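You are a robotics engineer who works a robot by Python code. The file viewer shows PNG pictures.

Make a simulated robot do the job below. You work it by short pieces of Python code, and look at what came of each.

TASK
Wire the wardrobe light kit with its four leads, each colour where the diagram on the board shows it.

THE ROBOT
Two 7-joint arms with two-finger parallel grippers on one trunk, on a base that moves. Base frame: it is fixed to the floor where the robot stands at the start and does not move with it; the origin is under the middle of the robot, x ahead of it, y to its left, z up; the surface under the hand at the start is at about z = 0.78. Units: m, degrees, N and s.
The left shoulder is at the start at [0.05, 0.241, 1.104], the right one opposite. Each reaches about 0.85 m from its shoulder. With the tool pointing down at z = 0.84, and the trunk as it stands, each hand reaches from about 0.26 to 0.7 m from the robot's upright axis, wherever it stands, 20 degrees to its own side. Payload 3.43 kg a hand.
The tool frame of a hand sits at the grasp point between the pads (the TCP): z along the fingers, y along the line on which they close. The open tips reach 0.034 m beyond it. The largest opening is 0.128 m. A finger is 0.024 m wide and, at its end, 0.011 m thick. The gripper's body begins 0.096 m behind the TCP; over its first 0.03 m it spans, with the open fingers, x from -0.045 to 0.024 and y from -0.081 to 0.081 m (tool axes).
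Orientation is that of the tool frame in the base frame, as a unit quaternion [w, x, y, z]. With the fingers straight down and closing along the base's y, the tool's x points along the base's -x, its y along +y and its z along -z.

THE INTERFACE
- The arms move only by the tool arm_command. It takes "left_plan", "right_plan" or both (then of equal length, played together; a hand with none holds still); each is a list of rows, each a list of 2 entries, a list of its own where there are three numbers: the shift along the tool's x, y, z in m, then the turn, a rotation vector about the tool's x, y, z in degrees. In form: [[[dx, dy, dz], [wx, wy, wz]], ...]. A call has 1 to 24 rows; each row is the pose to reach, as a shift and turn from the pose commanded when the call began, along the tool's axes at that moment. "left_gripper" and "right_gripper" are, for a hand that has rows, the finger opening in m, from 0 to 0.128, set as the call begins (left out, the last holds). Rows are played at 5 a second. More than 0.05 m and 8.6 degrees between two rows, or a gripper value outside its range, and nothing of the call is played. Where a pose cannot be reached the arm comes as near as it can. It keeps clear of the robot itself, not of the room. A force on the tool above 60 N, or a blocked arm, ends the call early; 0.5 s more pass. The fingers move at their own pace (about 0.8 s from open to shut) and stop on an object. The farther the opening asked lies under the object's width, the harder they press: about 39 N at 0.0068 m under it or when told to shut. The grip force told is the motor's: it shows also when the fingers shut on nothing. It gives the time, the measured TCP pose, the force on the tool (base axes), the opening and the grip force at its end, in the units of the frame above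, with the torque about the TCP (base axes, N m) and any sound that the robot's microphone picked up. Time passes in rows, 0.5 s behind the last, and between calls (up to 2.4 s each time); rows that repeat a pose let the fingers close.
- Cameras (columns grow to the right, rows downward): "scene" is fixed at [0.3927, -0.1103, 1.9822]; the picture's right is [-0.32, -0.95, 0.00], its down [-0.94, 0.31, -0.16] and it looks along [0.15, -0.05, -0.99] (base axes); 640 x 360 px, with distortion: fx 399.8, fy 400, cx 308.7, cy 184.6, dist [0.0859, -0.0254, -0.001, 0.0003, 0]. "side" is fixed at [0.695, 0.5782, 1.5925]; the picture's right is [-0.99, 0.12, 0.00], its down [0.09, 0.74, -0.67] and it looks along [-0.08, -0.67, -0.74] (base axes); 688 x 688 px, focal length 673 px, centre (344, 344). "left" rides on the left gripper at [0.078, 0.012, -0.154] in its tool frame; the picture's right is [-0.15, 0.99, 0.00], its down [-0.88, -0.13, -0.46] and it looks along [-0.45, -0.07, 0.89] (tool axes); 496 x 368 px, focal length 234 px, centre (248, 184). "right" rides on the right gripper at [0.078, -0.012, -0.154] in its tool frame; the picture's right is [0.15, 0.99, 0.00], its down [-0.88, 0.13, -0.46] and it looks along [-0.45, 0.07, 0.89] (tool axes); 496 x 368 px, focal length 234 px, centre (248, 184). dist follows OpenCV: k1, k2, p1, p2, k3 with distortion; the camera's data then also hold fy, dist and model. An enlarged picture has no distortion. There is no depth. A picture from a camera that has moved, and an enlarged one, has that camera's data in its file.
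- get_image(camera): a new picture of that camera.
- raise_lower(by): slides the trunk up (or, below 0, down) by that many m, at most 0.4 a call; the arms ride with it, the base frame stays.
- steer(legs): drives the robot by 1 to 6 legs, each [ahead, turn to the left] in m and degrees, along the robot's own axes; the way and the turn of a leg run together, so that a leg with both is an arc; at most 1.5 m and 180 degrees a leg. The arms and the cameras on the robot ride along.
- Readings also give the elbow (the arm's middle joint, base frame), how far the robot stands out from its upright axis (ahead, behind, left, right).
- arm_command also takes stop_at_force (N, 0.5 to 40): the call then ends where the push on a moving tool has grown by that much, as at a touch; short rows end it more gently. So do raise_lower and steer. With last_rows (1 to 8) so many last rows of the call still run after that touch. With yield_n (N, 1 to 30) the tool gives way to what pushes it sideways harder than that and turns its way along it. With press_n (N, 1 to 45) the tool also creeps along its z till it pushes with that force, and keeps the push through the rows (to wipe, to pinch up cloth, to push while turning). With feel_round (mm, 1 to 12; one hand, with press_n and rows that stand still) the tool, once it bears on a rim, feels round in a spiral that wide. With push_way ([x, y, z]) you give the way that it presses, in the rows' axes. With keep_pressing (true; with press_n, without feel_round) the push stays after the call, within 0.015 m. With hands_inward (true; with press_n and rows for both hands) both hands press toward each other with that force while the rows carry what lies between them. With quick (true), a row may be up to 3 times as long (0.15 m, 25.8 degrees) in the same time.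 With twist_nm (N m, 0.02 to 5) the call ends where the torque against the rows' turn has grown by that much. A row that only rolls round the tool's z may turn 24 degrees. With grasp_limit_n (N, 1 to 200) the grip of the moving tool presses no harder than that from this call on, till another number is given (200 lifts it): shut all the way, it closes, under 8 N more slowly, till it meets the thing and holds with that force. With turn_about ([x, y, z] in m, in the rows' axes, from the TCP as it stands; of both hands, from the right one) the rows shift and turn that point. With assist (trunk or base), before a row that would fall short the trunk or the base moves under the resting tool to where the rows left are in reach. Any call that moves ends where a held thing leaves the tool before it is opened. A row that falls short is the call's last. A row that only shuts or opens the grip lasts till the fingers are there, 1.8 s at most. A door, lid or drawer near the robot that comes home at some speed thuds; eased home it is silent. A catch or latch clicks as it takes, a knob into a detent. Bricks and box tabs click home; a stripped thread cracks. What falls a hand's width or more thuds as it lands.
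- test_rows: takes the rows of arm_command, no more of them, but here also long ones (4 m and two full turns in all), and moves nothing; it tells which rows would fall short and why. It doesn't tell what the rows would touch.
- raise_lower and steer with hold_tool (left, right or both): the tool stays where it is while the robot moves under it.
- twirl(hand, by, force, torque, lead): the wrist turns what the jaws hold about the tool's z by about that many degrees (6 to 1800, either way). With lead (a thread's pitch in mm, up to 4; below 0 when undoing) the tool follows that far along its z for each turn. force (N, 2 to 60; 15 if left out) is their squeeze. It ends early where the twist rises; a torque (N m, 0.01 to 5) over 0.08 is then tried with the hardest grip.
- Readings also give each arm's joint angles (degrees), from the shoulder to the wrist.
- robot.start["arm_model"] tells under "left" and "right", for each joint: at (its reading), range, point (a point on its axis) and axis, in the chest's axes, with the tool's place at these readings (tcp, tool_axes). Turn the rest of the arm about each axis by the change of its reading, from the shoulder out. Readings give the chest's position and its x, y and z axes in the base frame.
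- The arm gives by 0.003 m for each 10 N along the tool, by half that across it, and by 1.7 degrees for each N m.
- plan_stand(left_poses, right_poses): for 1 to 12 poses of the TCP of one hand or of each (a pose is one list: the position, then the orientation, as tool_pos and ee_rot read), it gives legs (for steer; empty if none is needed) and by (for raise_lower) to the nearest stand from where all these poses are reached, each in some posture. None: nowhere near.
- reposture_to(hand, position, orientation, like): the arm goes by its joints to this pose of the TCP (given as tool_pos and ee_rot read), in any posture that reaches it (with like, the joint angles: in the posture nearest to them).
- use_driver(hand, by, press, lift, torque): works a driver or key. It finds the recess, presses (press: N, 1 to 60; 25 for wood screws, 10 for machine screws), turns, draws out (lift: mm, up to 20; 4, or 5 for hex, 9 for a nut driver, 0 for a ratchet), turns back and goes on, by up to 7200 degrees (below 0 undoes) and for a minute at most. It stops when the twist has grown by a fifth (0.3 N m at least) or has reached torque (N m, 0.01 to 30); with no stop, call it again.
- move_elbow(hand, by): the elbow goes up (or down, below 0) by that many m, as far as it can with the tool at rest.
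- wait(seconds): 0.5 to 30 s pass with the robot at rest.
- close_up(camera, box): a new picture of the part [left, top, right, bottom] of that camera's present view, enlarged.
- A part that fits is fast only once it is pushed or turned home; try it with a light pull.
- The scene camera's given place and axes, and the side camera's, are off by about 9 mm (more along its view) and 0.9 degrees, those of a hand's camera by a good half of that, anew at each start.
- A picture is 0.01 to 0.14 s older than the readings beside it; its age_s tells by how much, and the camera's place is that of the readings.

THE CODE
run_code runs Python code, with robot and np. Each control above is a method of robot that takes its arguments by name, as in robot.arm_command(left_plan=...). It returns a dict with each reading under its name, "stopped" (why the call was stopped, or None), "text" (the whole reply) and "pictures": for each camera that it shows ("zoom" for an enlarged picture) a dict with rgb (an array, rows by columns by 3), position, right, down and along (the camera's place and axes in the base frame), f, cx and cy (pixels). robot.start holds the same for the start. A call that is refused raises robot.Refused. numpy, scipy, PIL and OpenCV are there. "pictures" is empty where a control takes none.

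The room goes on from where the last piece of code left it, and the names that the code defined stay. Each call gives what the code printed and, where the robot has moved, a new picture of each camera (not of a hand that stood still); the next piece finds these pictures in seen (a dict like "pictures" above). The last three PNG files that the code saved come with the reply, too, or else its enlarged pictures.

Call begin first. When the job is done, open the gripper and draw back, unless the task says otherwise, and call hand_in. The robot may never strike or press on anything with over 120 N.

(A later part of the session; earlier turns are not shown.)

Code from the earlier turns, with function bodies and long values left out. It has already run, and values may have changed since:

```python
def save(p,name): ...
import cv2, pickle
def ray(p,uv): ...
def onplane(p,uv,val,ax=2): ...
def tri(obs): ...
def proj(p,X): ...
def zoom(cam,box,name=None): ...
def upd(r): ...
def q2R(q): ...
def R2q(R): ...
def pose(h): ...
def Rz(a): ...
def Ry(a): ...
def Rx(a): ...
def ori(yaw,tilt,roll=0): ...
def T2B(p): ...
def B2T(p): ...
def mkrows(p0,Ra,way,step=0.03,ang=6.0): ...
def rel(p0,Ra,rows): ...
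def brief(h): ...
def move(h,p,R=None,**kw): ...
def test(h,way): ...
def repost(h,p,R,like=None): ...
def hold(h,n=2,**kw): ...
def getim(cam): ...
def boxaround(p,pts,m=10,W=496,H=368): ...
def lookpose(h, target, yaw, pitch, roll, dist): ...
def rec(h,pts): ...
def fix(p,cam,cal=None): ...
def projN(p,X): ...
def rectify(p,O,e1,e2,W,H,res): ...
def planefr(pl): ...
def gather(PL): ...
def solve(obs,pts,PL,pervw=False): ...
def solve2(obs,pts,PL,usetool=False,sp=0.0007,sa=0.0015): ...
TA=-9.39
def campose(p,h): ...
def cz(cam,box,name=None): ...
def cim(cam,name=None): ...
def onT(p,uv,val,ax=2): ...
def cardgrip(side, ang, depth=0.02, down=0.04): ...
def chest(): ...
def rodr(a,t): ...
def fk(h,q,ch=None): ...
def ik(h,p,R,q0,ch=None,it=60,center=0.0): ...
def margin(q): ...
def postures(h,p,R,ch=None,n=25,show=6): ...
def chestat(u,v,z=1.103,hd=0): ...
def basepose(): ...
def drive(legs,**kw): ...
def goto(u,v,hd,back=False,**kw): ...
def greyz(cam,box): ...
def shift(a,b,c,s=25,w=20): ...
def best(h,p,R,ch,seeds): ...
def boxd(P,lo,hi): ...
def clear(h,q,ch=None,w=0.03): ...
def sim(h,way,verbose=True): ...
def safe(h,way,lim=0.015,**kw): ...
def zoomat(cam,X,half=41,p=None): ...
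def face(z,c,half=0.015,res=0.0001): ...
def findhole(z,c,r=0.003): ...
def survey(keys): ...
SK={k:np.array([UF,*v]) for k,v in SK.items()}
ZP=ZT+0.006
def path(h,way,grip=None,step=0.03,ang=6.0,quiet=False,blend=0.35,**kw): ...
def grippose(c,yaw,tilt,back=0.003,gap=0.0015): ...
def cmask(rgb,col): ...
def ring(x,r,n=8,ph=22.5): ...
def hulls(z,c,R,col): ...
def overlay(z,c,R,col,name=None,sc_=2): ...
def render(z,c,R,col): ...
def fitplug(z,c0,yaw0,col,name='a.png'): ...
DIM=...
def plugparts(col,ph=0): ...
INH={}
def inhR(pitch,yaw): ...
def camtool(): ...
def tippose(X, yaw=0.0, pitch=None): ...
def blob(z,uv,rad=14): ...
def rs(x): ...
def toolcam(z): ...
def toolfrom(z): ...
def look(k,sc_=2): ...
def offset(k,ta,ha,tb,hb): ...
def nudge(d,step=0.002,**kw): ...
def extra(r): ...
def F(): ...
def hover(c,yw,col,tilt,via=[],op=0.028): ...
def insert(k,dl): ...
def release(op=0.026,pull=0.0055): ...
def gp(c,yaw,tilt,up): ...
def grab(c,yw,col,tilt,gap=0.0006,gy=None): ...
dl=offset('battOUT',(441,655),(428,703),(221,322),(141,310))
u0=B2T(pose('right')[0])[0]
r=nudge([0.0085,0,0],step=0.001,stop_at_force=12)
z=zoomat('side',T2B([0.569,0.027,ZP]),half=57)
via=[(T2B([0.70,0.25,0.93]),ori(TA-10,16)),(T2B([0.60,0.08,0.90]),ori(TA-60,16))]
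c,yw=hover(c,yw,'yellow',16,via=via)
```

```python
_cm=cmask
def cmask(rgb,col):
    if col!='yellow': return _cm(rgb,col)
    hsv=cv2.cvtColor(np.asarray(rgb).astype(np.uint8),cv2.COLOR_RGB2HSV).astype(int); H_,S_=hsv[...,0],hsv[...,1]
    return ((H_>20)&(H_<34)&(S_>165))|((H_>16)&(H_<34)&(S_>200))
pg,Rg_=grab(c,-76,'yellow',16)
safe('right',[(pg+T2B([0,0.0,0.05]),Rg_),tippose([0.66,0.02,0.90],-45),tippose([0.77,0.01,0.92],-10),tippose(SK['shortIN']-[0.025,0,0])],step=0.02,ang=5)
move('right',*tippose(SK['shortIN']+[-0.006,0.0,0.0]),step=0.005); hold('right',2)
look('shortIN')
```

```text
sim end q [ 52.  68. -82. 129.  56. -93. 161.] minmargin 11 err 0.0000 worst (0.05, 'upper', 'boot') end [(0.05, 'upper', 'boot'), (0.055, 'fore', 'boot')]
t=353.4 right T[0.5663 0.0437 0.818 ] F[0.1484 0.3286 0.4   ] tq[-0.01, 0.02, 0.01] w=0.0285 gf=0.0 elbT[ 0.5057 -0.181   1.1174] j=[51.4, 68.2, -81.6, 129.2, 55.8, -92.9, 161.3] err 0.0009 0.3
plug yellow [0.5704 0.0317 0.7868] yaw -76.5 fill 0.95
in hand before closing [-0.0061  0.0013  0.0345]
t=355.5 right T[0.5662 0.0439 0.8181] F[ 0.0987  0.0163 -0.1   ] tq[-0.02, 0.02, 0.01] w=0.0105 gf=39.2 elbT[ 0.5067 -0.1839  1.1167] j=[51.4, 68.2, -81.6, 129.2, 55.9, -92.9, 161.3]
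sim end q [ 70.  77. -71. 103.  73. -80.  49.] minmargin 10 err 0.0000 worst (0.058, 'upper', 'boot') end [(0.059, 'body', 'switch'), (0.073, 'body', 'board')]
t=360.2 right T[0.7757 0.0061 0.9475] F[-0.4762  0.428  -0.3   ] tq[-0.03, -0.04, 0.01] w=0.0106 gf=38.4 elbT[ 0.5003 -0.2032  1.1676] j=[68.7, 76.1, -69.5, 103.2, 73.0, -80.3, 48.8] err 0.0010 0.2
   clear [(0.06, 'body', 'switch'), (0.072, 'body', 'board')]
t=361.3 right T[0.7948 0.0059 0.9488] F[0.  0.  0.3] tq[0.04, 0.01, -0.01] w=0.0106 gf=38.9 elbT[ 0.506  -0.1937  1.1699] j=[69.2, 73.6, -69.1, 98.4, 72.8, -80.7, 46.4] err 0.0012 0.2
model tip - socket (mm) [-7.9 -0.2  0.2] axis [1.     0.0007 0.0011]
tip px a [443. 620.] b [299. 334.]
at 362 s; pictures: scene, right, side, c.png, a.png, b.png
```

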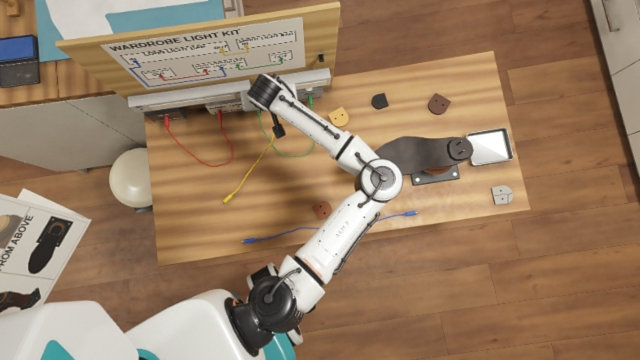

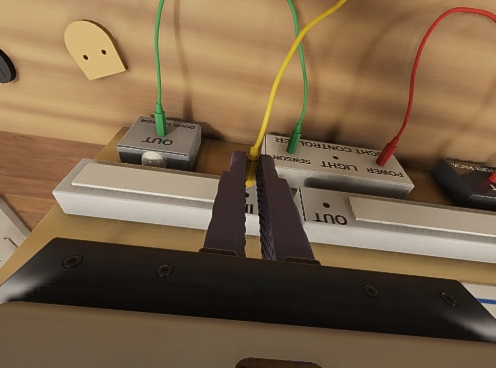

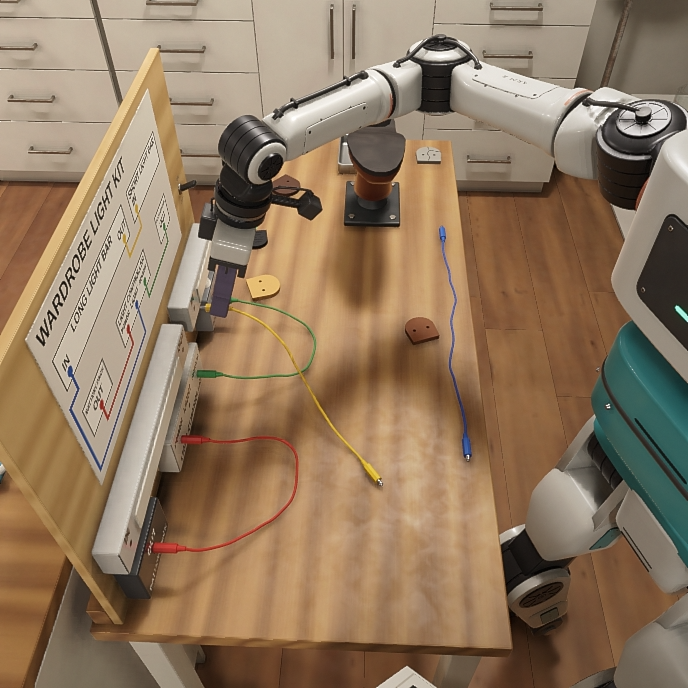

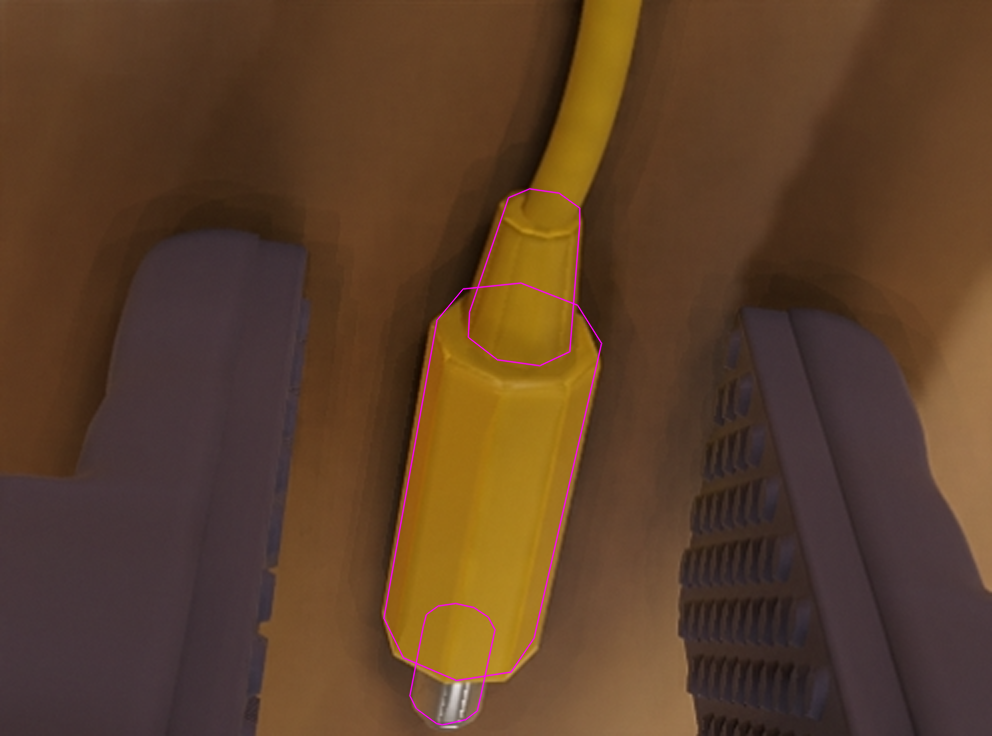

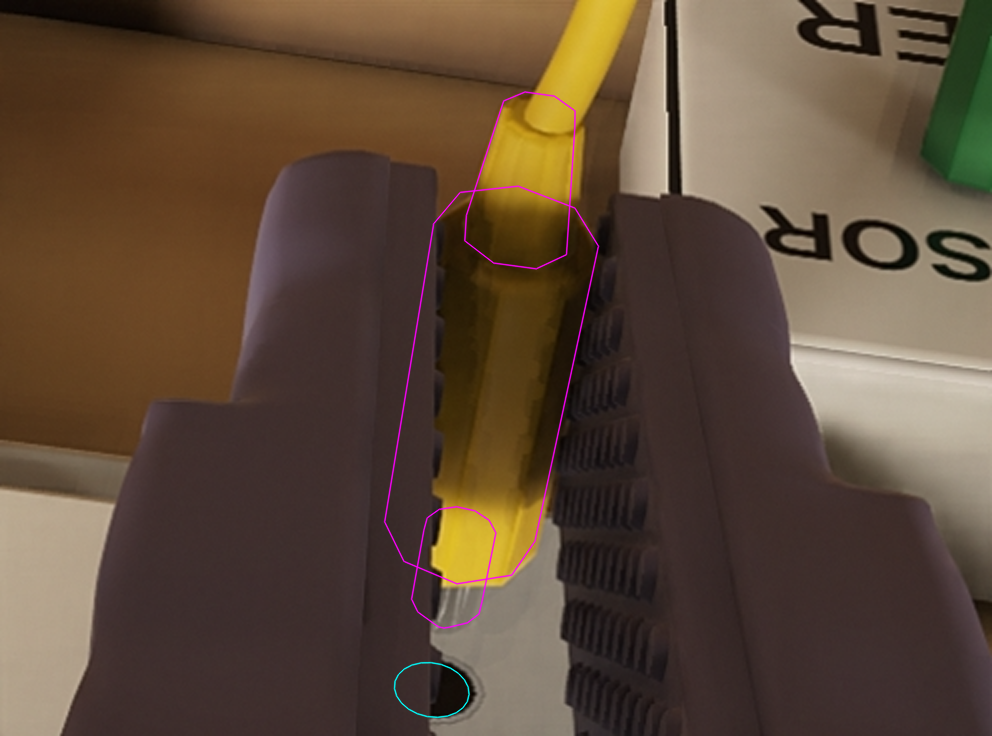

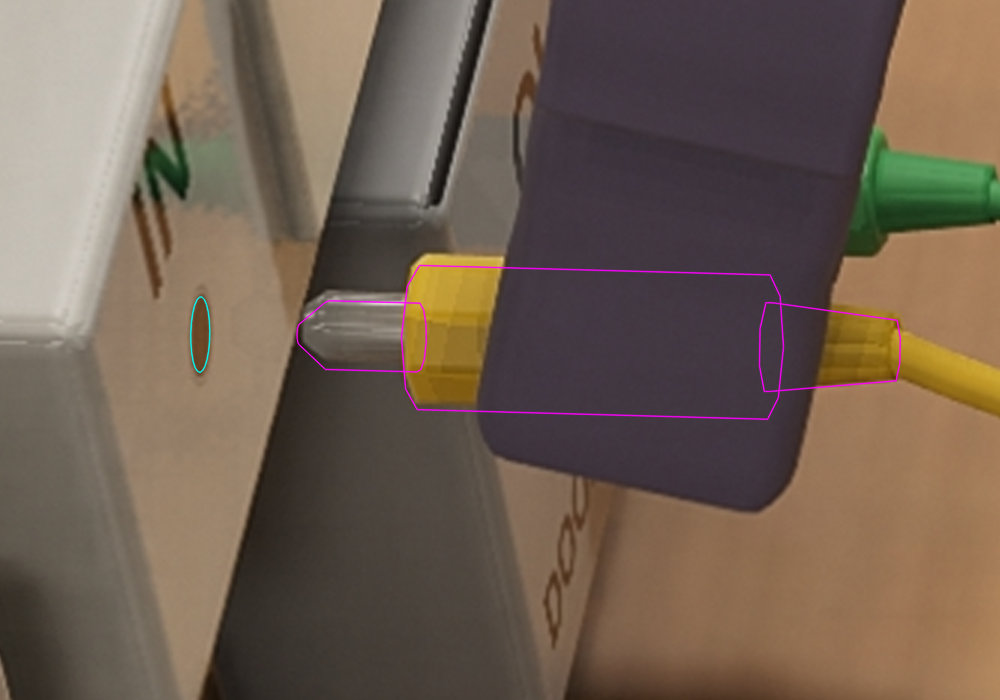

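```python
def insert(k,dl):
    lp=DIM[INH['col']][3]
    nudge([-dl[0]-0.003,-dl[1],-dl[2]],step=0.002,quiet=True); hold('right',2)
    u0=np.mean([B2T(pose('right')[0])[0]])
    r=nudge([0.009,0,0],step=0.001,stop_at_force=8,quiet=True); f,e=F(); adv=B2T(pose('right')[0])[0]-u0; print('entry',r['stopped'],f,e,'advance',adv)
    if r['stopped'] or f[0]<-7.5 or adv<0.005: return False
    r=nudge([lp-0.006+0.0048,0,0],step=0.001,stop_at_force=14,quiet=True); f,e=F(); print('home',r['stopped'],extra(r),f,e,'advance',B2T(pose('right')[0])[0]-u0)
    return True
dl=offset('shortIN',(446,622),(437,689),(300,326),(200,335))
print(insert('shortIN',dl)); look('shortIN')
```

```text
tip - hole (mm) [-8.16 -0.43  0.68] res px [-1.3  2.1  1.6  1.8]
entry None [-4.6378 -1.3751  0.5   ] [] advance 0.005999645193293324
!! heard: snap
t=368.7 right T[0.8134 0.0067 0.9472] F[-10.6048  -0.8415   1.4   ] tq[0.08, 0.26, 0.03] w=0.0105 gf=38.6 elbT[ 0.5186 -0.1815  1.1627] j=[69.9, 70.2, -68.7, 92.3, 73.1, -81.4, 43.1] err 0.0039 0.7
home None ['heard: snap'] [-10.5543   0.0791   1.9   ] [] advance 0.012889534382619305
True
model tip - socket (mm) [10.7  1.1 -0.6] axis [ 0.9998  0.0002 -0.0157]
tip px a [443. 620.] b [300. 328.]
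at 370 s; pictures: scene, right, side, a.png, b.png
```

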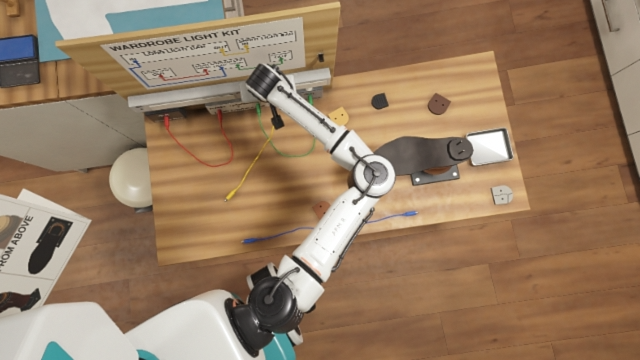

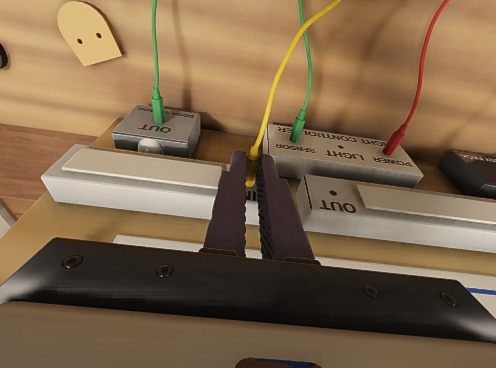

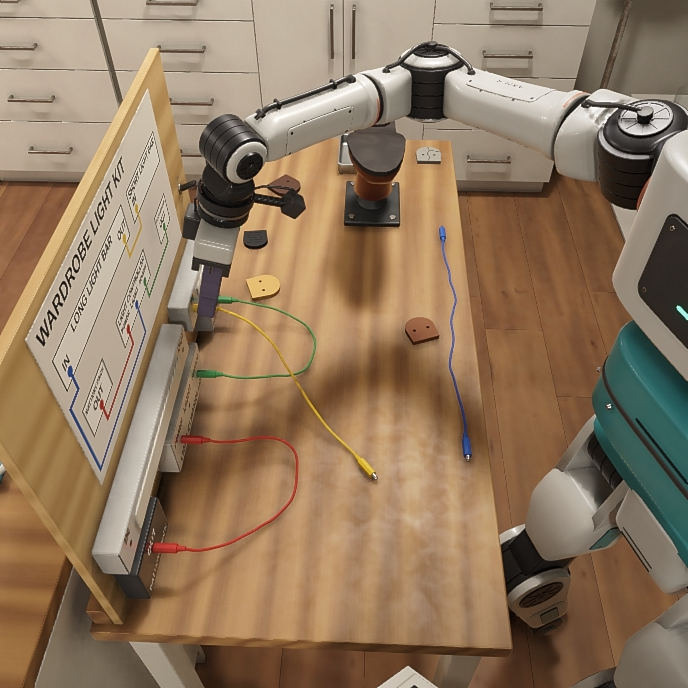

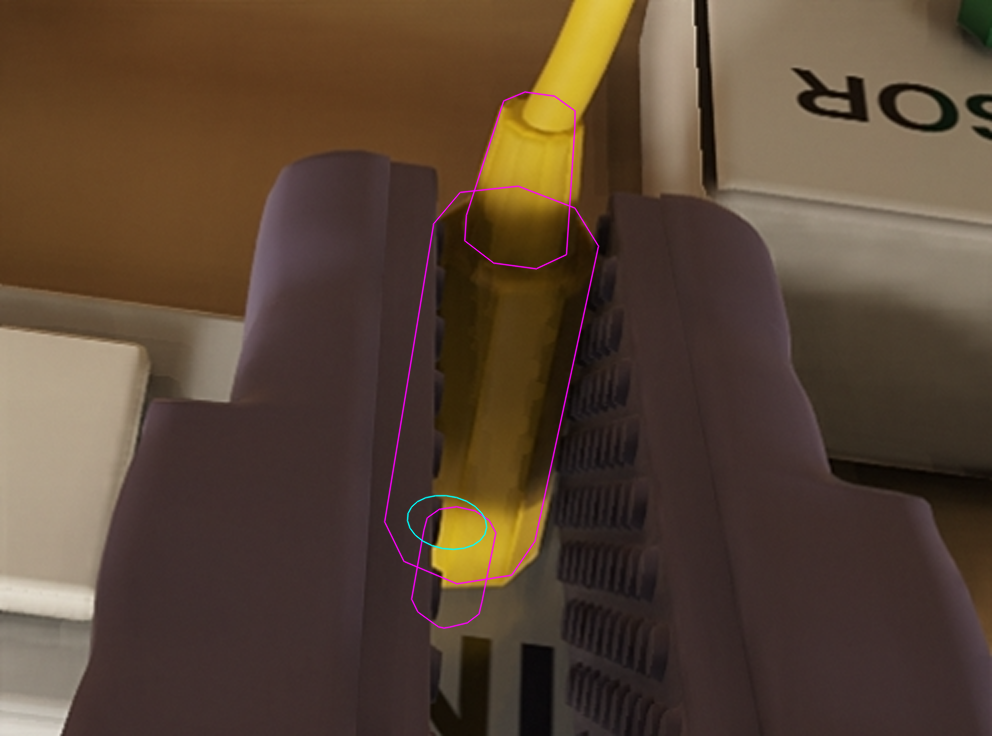

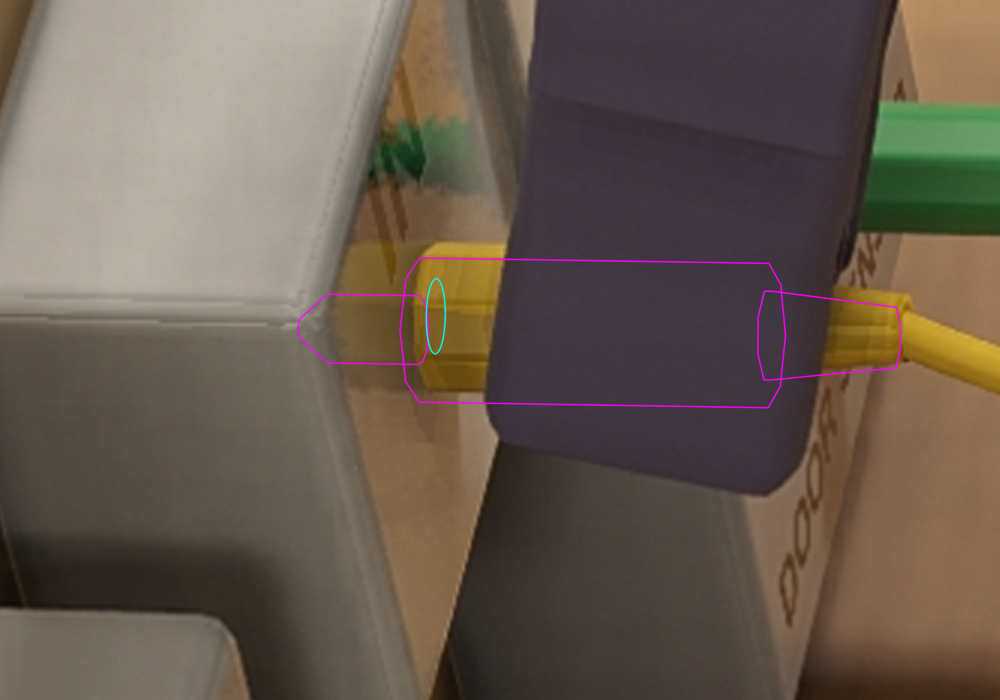

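```python
release(op=0.024,pull=0.0068)
sdn=cim('side'); c0=onT(sdn,(367,468),ZP); z=zoomat('side',T2B(c0),half=57); c,yw=fitplug(z,c0,130,'yellow',None)
via=[(T2B([0.70,0.08,1.0]),ori(TA+20,16)),(T2B([0.61,0.16,0.92]),ori(TA+90,16))]
c,yw=hover(c,yw,'yellow',16,via=via)
```

```text
pull (array([ 1.6423, -1.3501, -0.1   ]), []) [0.813  0.0054 0.9477]
push (array([-8.4506, -0.3839,  1.1   ]), []) [0.8135 0.0055 0.9481]
rest (array([-3.2045,  0.9904, -0.9   ]), [])
[]
t=378.7 right T[0.7878 0.0063 0.9914] F[ 0.3457  0.3612 -0.3   ] tq[0.04, 0.03, 0.01] w=0.0244 gf=0.1 elbT[ 0.5058 -0.1975  1.1769] j=[71.1, 74.2, -64.4, 100.2, 74.6, -86.9, 46.0] err 0.0017 0.2
plug yellow [0.5862 0.1812 0.7868] yaw 129.7 fill 0.80
sim end q [ 58.  63. -76. 113.  85. -74. -61.] minmargin 18 err 0.0000 worst (0.059, 'upper', 'boot') end [(0.059, 'upper', 'boot'), (0.064, 'fore', 'boot')]
t=383.6 right T[0.601  0.1665 0.8466] F[-0.5104 -0.5912  0.3   ] tq[0.03, 0.0, 0.0] w=0.0275 gf=0.1 elbT[ 0.5335 -0.1587  1.1255] j=[61.0, 63.3, -78.9, 112.6, 86.9, -73.0, -61.4] err 0.0011 0.5
   clear [(0.063, 'upper', 'boot'), (0.068, 'fore', 'boot')]
plug yellow [0.586  0.1807 0.7868] yaw 129.6 fill 0.96
at 384 s; pictures: scene, right, side, a.png
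```

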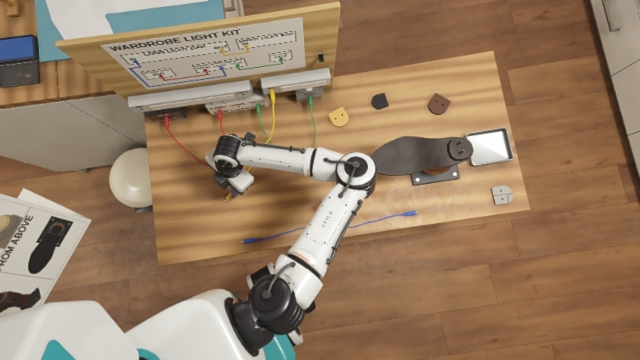

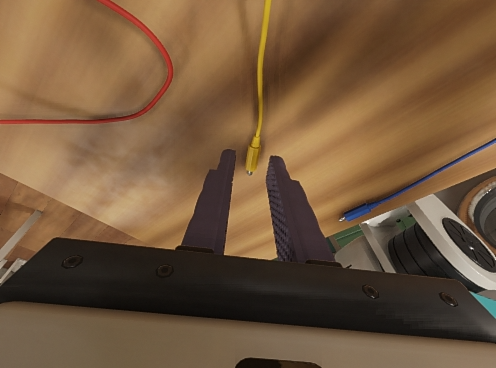

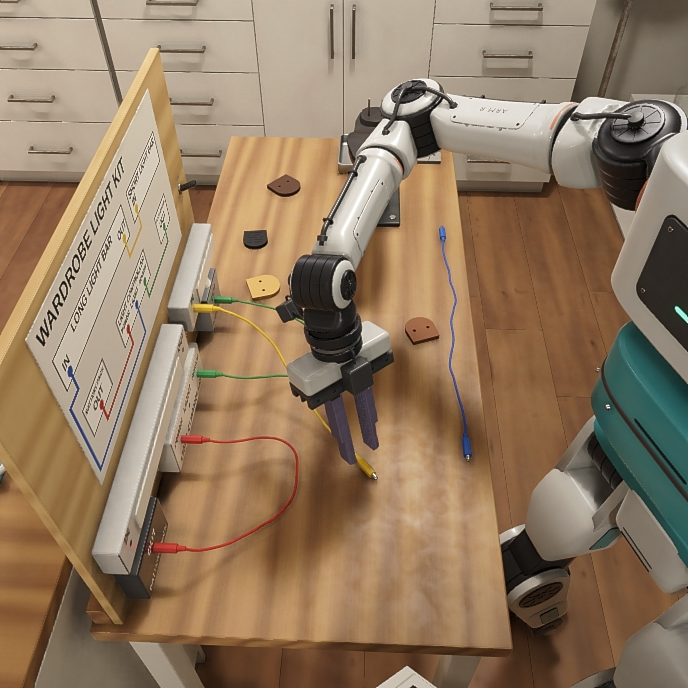

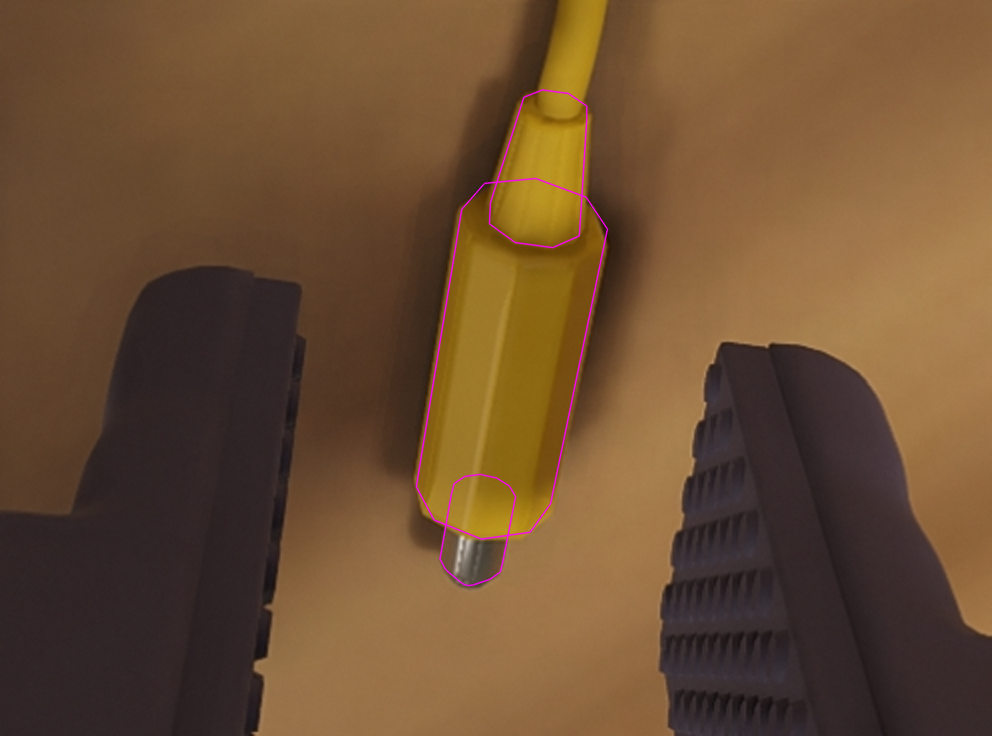

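```python
pg,Rg_=grab(c,yw,'yellow',16)
safe('right',[(pg+T2B([0.01,-0.005,0.05]),Rg_),tippose([0.66,0.18,0.89],80),tippose([0.76,0.13,0.915],25),tippose(SK['longOUT']-[0.025,0,0])],step=0.02,ang=5)
move('right',*tippose(SK['longOUT']+[-0.006,0.0,0.0]),step=0.005); hold('right',2)
look('longOUT')
```

```text
sim end q [ 58.  61. -81. 112.  83. -70. -61.] minmargin 32 err 0.0000 worst (0.054, 'upper', 'boot') end [(0.054, 'upper', 'boot'), (0.059, 'fore', 'boot')]
t=386.2 right T[0.5941 0.1728 0.8171] F[ 0.362   0.2626 -0.6   ] tq[0.03, 0.0, 0.02] w=0.0275 gf=0.0 elbT[ 0.5349 -0.1515  1.1129] j=[58.0, 61.4, -80.5, 111.5, 82.8, -69.8, -60.7] err 0.0012 0.3
plug yellow [0.585  0.1808 0.7868] yaw 129.6 fill 0.78
in hand before closing [-0.0048  0.0025  0.0338]
t=388.3 right T[0.5939 0.1729 0.8171] F[-0.0171 -0.5096  0.9   ] tq[0.0, -0.05, 0.04] w=0.0099 gf=38.7 elbT[ 0.5325 -0.153   1.1133] j=[58.0, 61.3, -80.5, 111.5, 82.8, -69.8, -60.7]
sim end q [ 71.  65. -71. 103.  69. -85.  59.] minmargin 25 err 0.0000 worst (0.061, 'upper', 'boot') end [(0.072, 'body', 'board'), (0.089, 'wrist', 'board')]
t=395.1 right T[0.7777 0.0864 0.9477] F[ 0.3123 -0.0497 -0.6   ] tq[-0.03, 0.0, 0.04] w=0.01 gf=38.9 elbT[ 0.5396 -0.1575  1.1574] j=[70.9, 64.2, -70.5, 102.4, 68.5, -85.4, 58.8] err 0.0014 0.4
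   clear [(0.072, 'body', 'board'), (0.09, 'wrist', 'board')]
t=396.3 right T[0.7977 0.0857 0.9456] F[ 0.4941  0.6899 -0.5   ] tq[-0.02, 0.01, -0.01] w=0.01 gf=39.1 elbT[ 0.544  -0.1512  1.1534] j=[71.2, 62.3, -70.3, 97.7, 68.4, -85.0, 55.9] err 0.0025 0.3
model tip - socket (mm) [-7.5 -1.  -1. ] axis [ 0.9999 -0.0018 -0.0053]
tip px a [445. 610.] b [300. 327.]
at 397 s; pictures: scene, right, side, c.png, a.png, b.png
```

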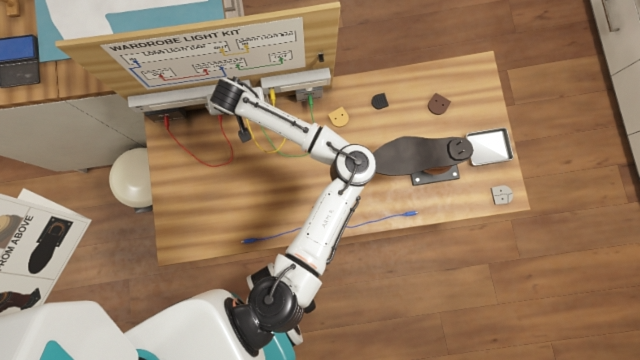

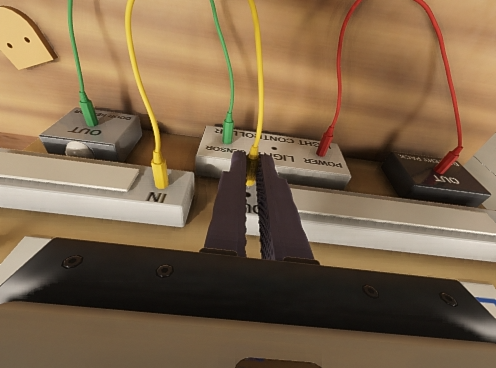

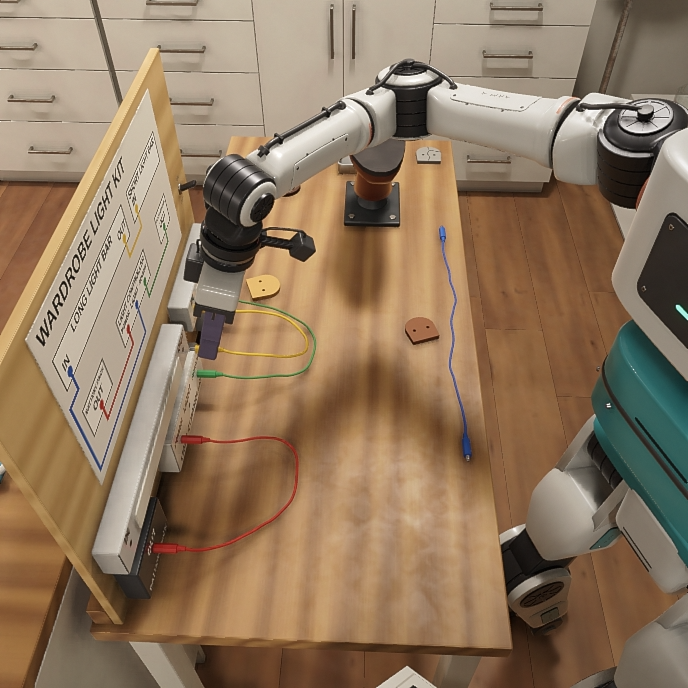

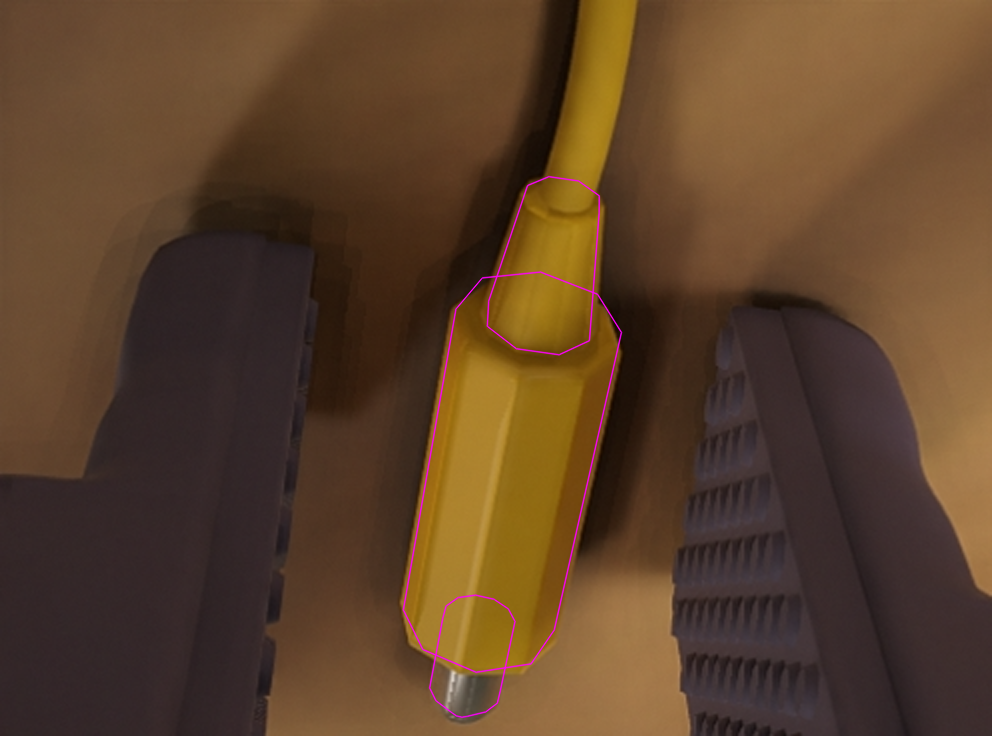

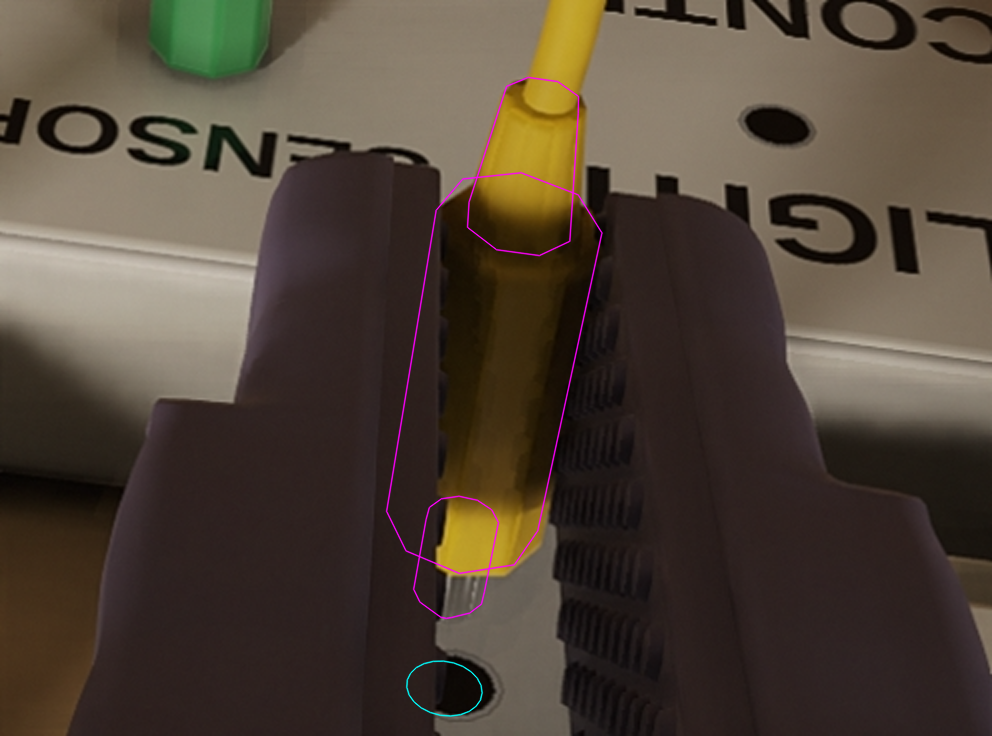

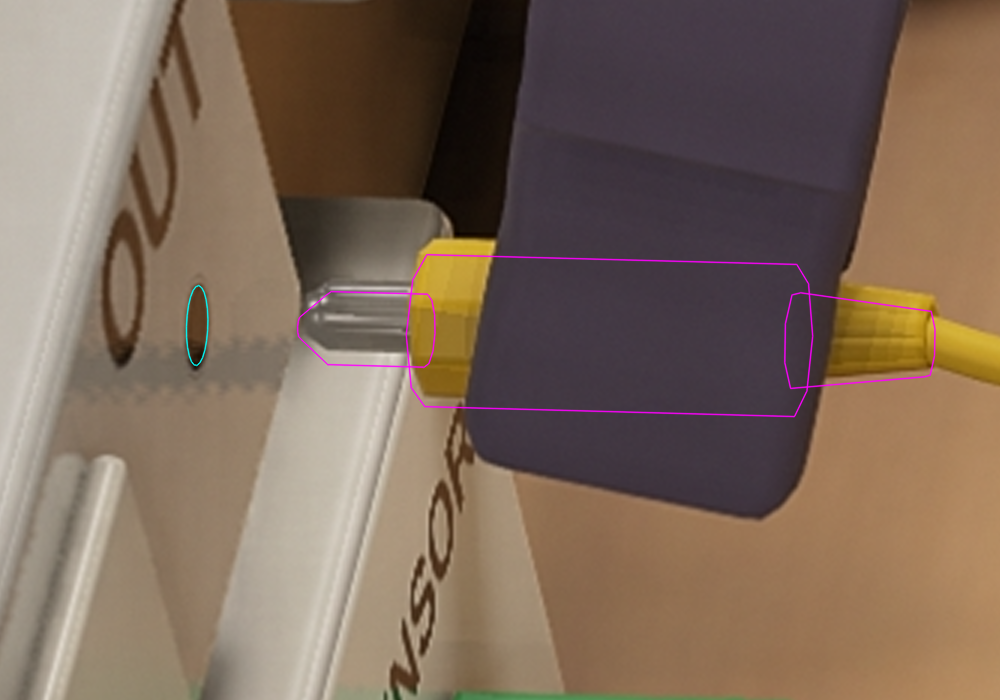

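```python
dl=offset('longOUT',(449,612),(456,686),(301,314),(197,325))
print(insert('longOUT',dl)); look('longOUT')
```

```text
tip - hole (mm) [-7.53 -1.66 -0.43] res px [-0.9  1.4  1.   1.2]
entry None [-6.0027 -1.7022  1.5   ] [] advance 0.007067054927870298
!! heard: snap
t=403.6 right T[0.8128 0.0863 0.9474] F[-10.3608  -2.9297   0.2   ] tq[-0.01, 0.31, -0.06] w=0.0099 gf=38.9 elbT[ 0.5561 -0.139   1.1536] j=[72.3, 59.2, -69.9, 91.4, 69.3, -85.9, 52.3] err 0.0058 1.2
home None ['heard: snap'] [-9.7681 -2.2235  0.3   ] [] advance 0.01167144723977509
True
model tip - socket (mm) [ 9.4  0.6 -0.3] axis [ 0.9998 -0.0046 -0.0185]
tip px a [445. 610.] b [306. 329.]
at 405 s; pictures: scene, right, side, a.png, b.png
```

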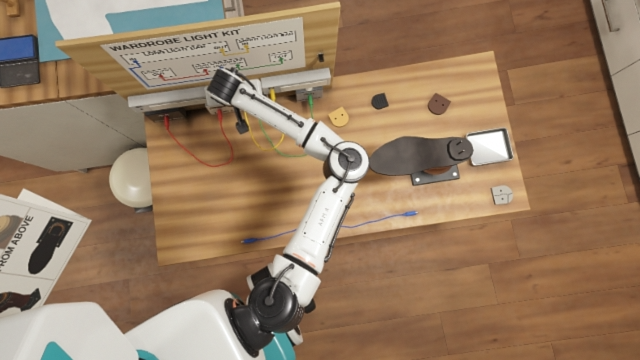

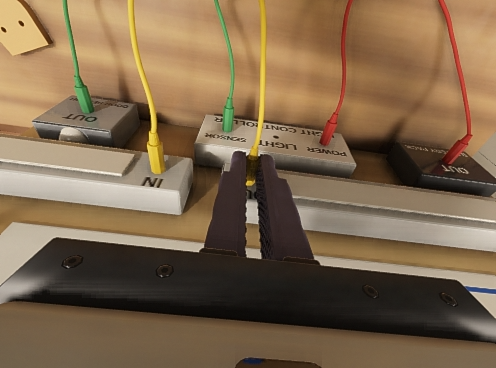

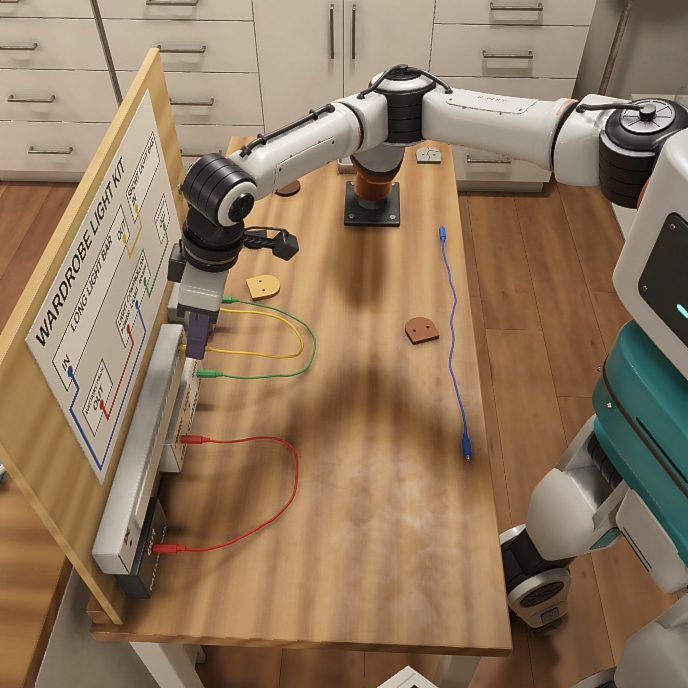

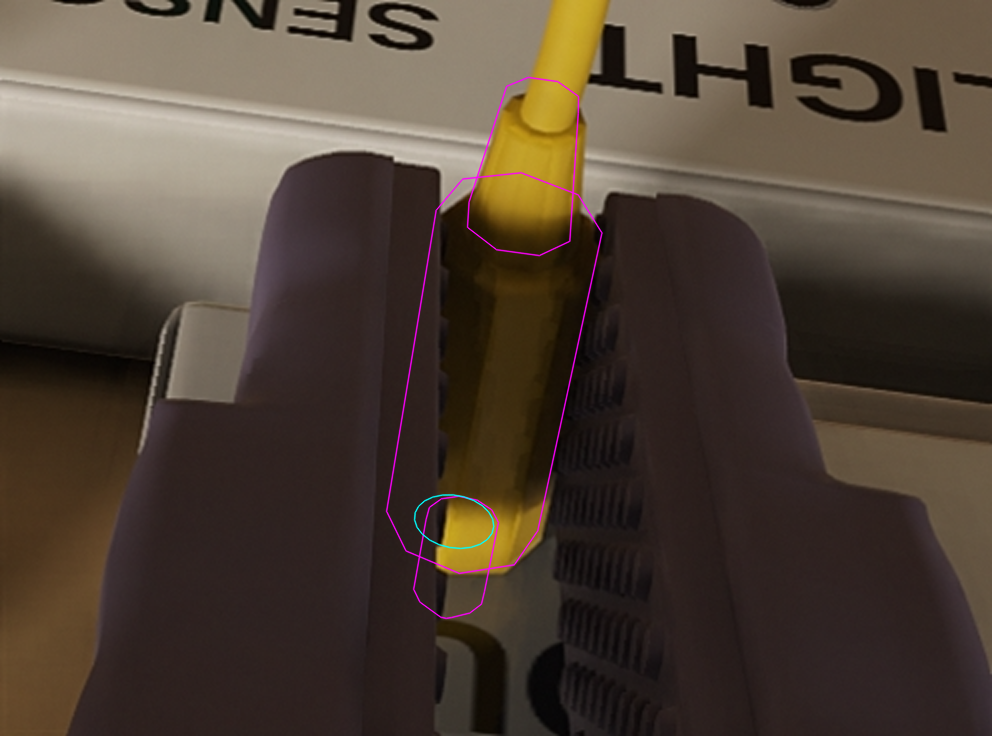

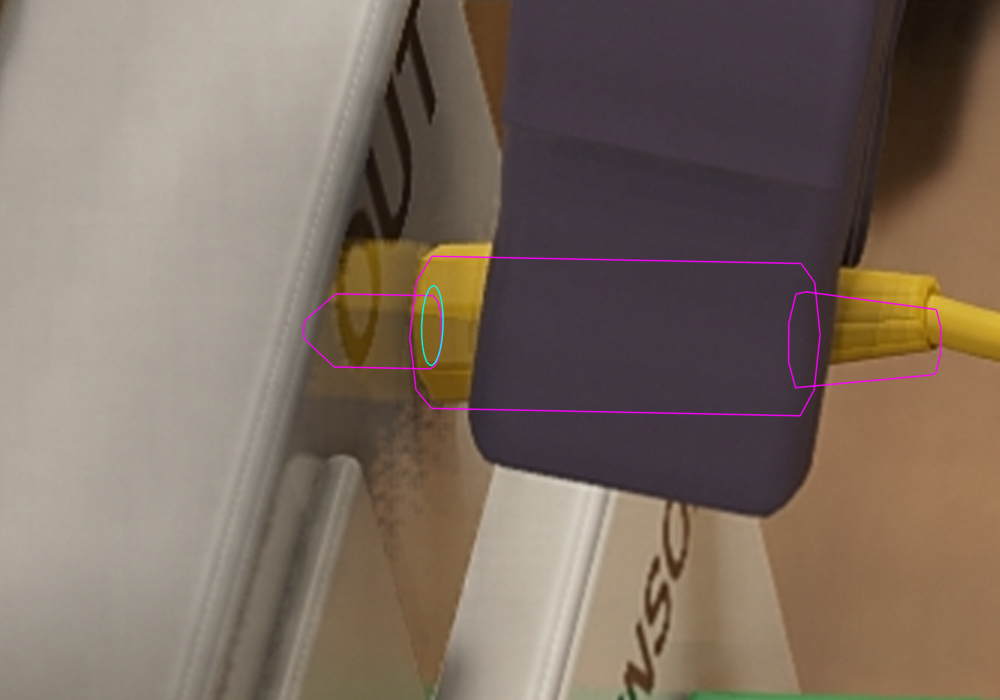

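```python
release(op=0.02,pull=0.0068)
safe('right',[(T2B([0.66,0.14,1.02]),ori(TA+10,20))])
save(zoomat('side',T2B([0.81,0.05,0.89]),half=70),'c.png')
z=zoomat('side',T2B([0.4436,0.1425,ZP]),half=57); c,yw=fitplug(z,[0.4436,0.1425],90,'blue','b.png')
for t in(16,):
    pg,R=grippose(c,yw,t)
    way=[(T2B([0.55,0.16,0.95]),ori(TA+60,16)),(pg-0.03*R[:,2],R),(pg,R)]
    sim('right',way); print(test('right',way))
    for u0 in(0.16,0.10,0.05): print(u0); postures('right',pg,R,chestat(u0,0.243-(0.163-u0)*0.404,1.19,22),n=8,show=2)
```

```text
pull (array([ 1.1319, -1.9413, -1.1   ]), []) [0.8127 0.0855 0.9471]
t=408.4 right T[0.8131 0.0855 0.9474] F[-8.1577 -2.768   0.9   ] tq[-0.05, 0.25, -0.07] w=0.0108 gf=38.9 elbT[ 0.5528 -0.1351  1.1539] j=[72.1, 59.3, -69.8, 91.7, 68.9, -85.8, 52.6] err 0.0046 0.8
push (array([-9.7199, -3.1278,  0.4   ]), []) [0.8132 0.0854 0.9474]
rest (array([-2.7485, -2.3803,  1.    ]), [])
[]
t=413.8 right T[0.7902 0.0879 0.992 ] F[ 0.7233 -0.0831 -1.    ] tq[0.02, -0.03, -0.01] w=0.0193 gf=0.0 elbT[ 0.5494 -0.1472  1.1686] j=[76.4, 62.4, -69.0, 99.1, 71.5, -90.8, 55.7] err 0.0017 0.3
sim end q [ 77.  66. -67. 130.  74. -96.  72.] minmargin 14 err 0.0000 worst (0.083, 'body', 'board') end [(0.113, 'upper', 'boot'), (0.118, 'fore', 'boot')]
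t=415.3 right T[0.6615 0.1377 1.0232] F[-0.2789  0.4607  0.4   ] tq[-0.02, 0.01, -0.01] w=0.0193 gf=0.0 elbT[ 0.533  -0.1665  1.1767] j=[76.6, 66.2, -65.4, 129.8, 74.3, -96.7, 71.5] err 0.0042 0.3
   clear [(0.111, 'upper', 'boot'), (0.116, 'fore', 'boot')]
plug blue [0.4434 0.1426 0.7868] yaw 90.6 fill 0.85
sim end q [ 43.  79. -91. 144.  42. -58.   7.] minmargin 0 err 0.0688 worst (0.077, 'fore', 'boot') end [(0.077, 'fore', 'boot'), (0.085, 'upper', 'boot')]
right hand would fall short: row 2, 3 (row 2: joint 4 at its end (1 is at the shoulder); short by 0.152 m and 31.0 degrees; the last pose is in reach with the trunk moved by -0.35 m; with assist the robot looks for a place from which the rows are in reach)
0.16
0.1
    [  -2.   55.  -24.  137. -127.   85.  162.] margin 7 elbT [ 0.34 -0.21  1.  ]
    [  8.  64. -36. 137.  56. -77. -12.] margin 7 elbT [ 0.37 -0.23  1.05]
0.05
    [ 24.  61. -47. 128.  62. -76. -15.] margin 16 elbT [ 0.36 -0.22  1.05]
    [  21.   60.  -43.  128. -119.   78.  164.] margin 8 elbT [ 0.35 -0.22  1.04]
at 415 s; pictures: scene, right, side, c.png, b.png
```

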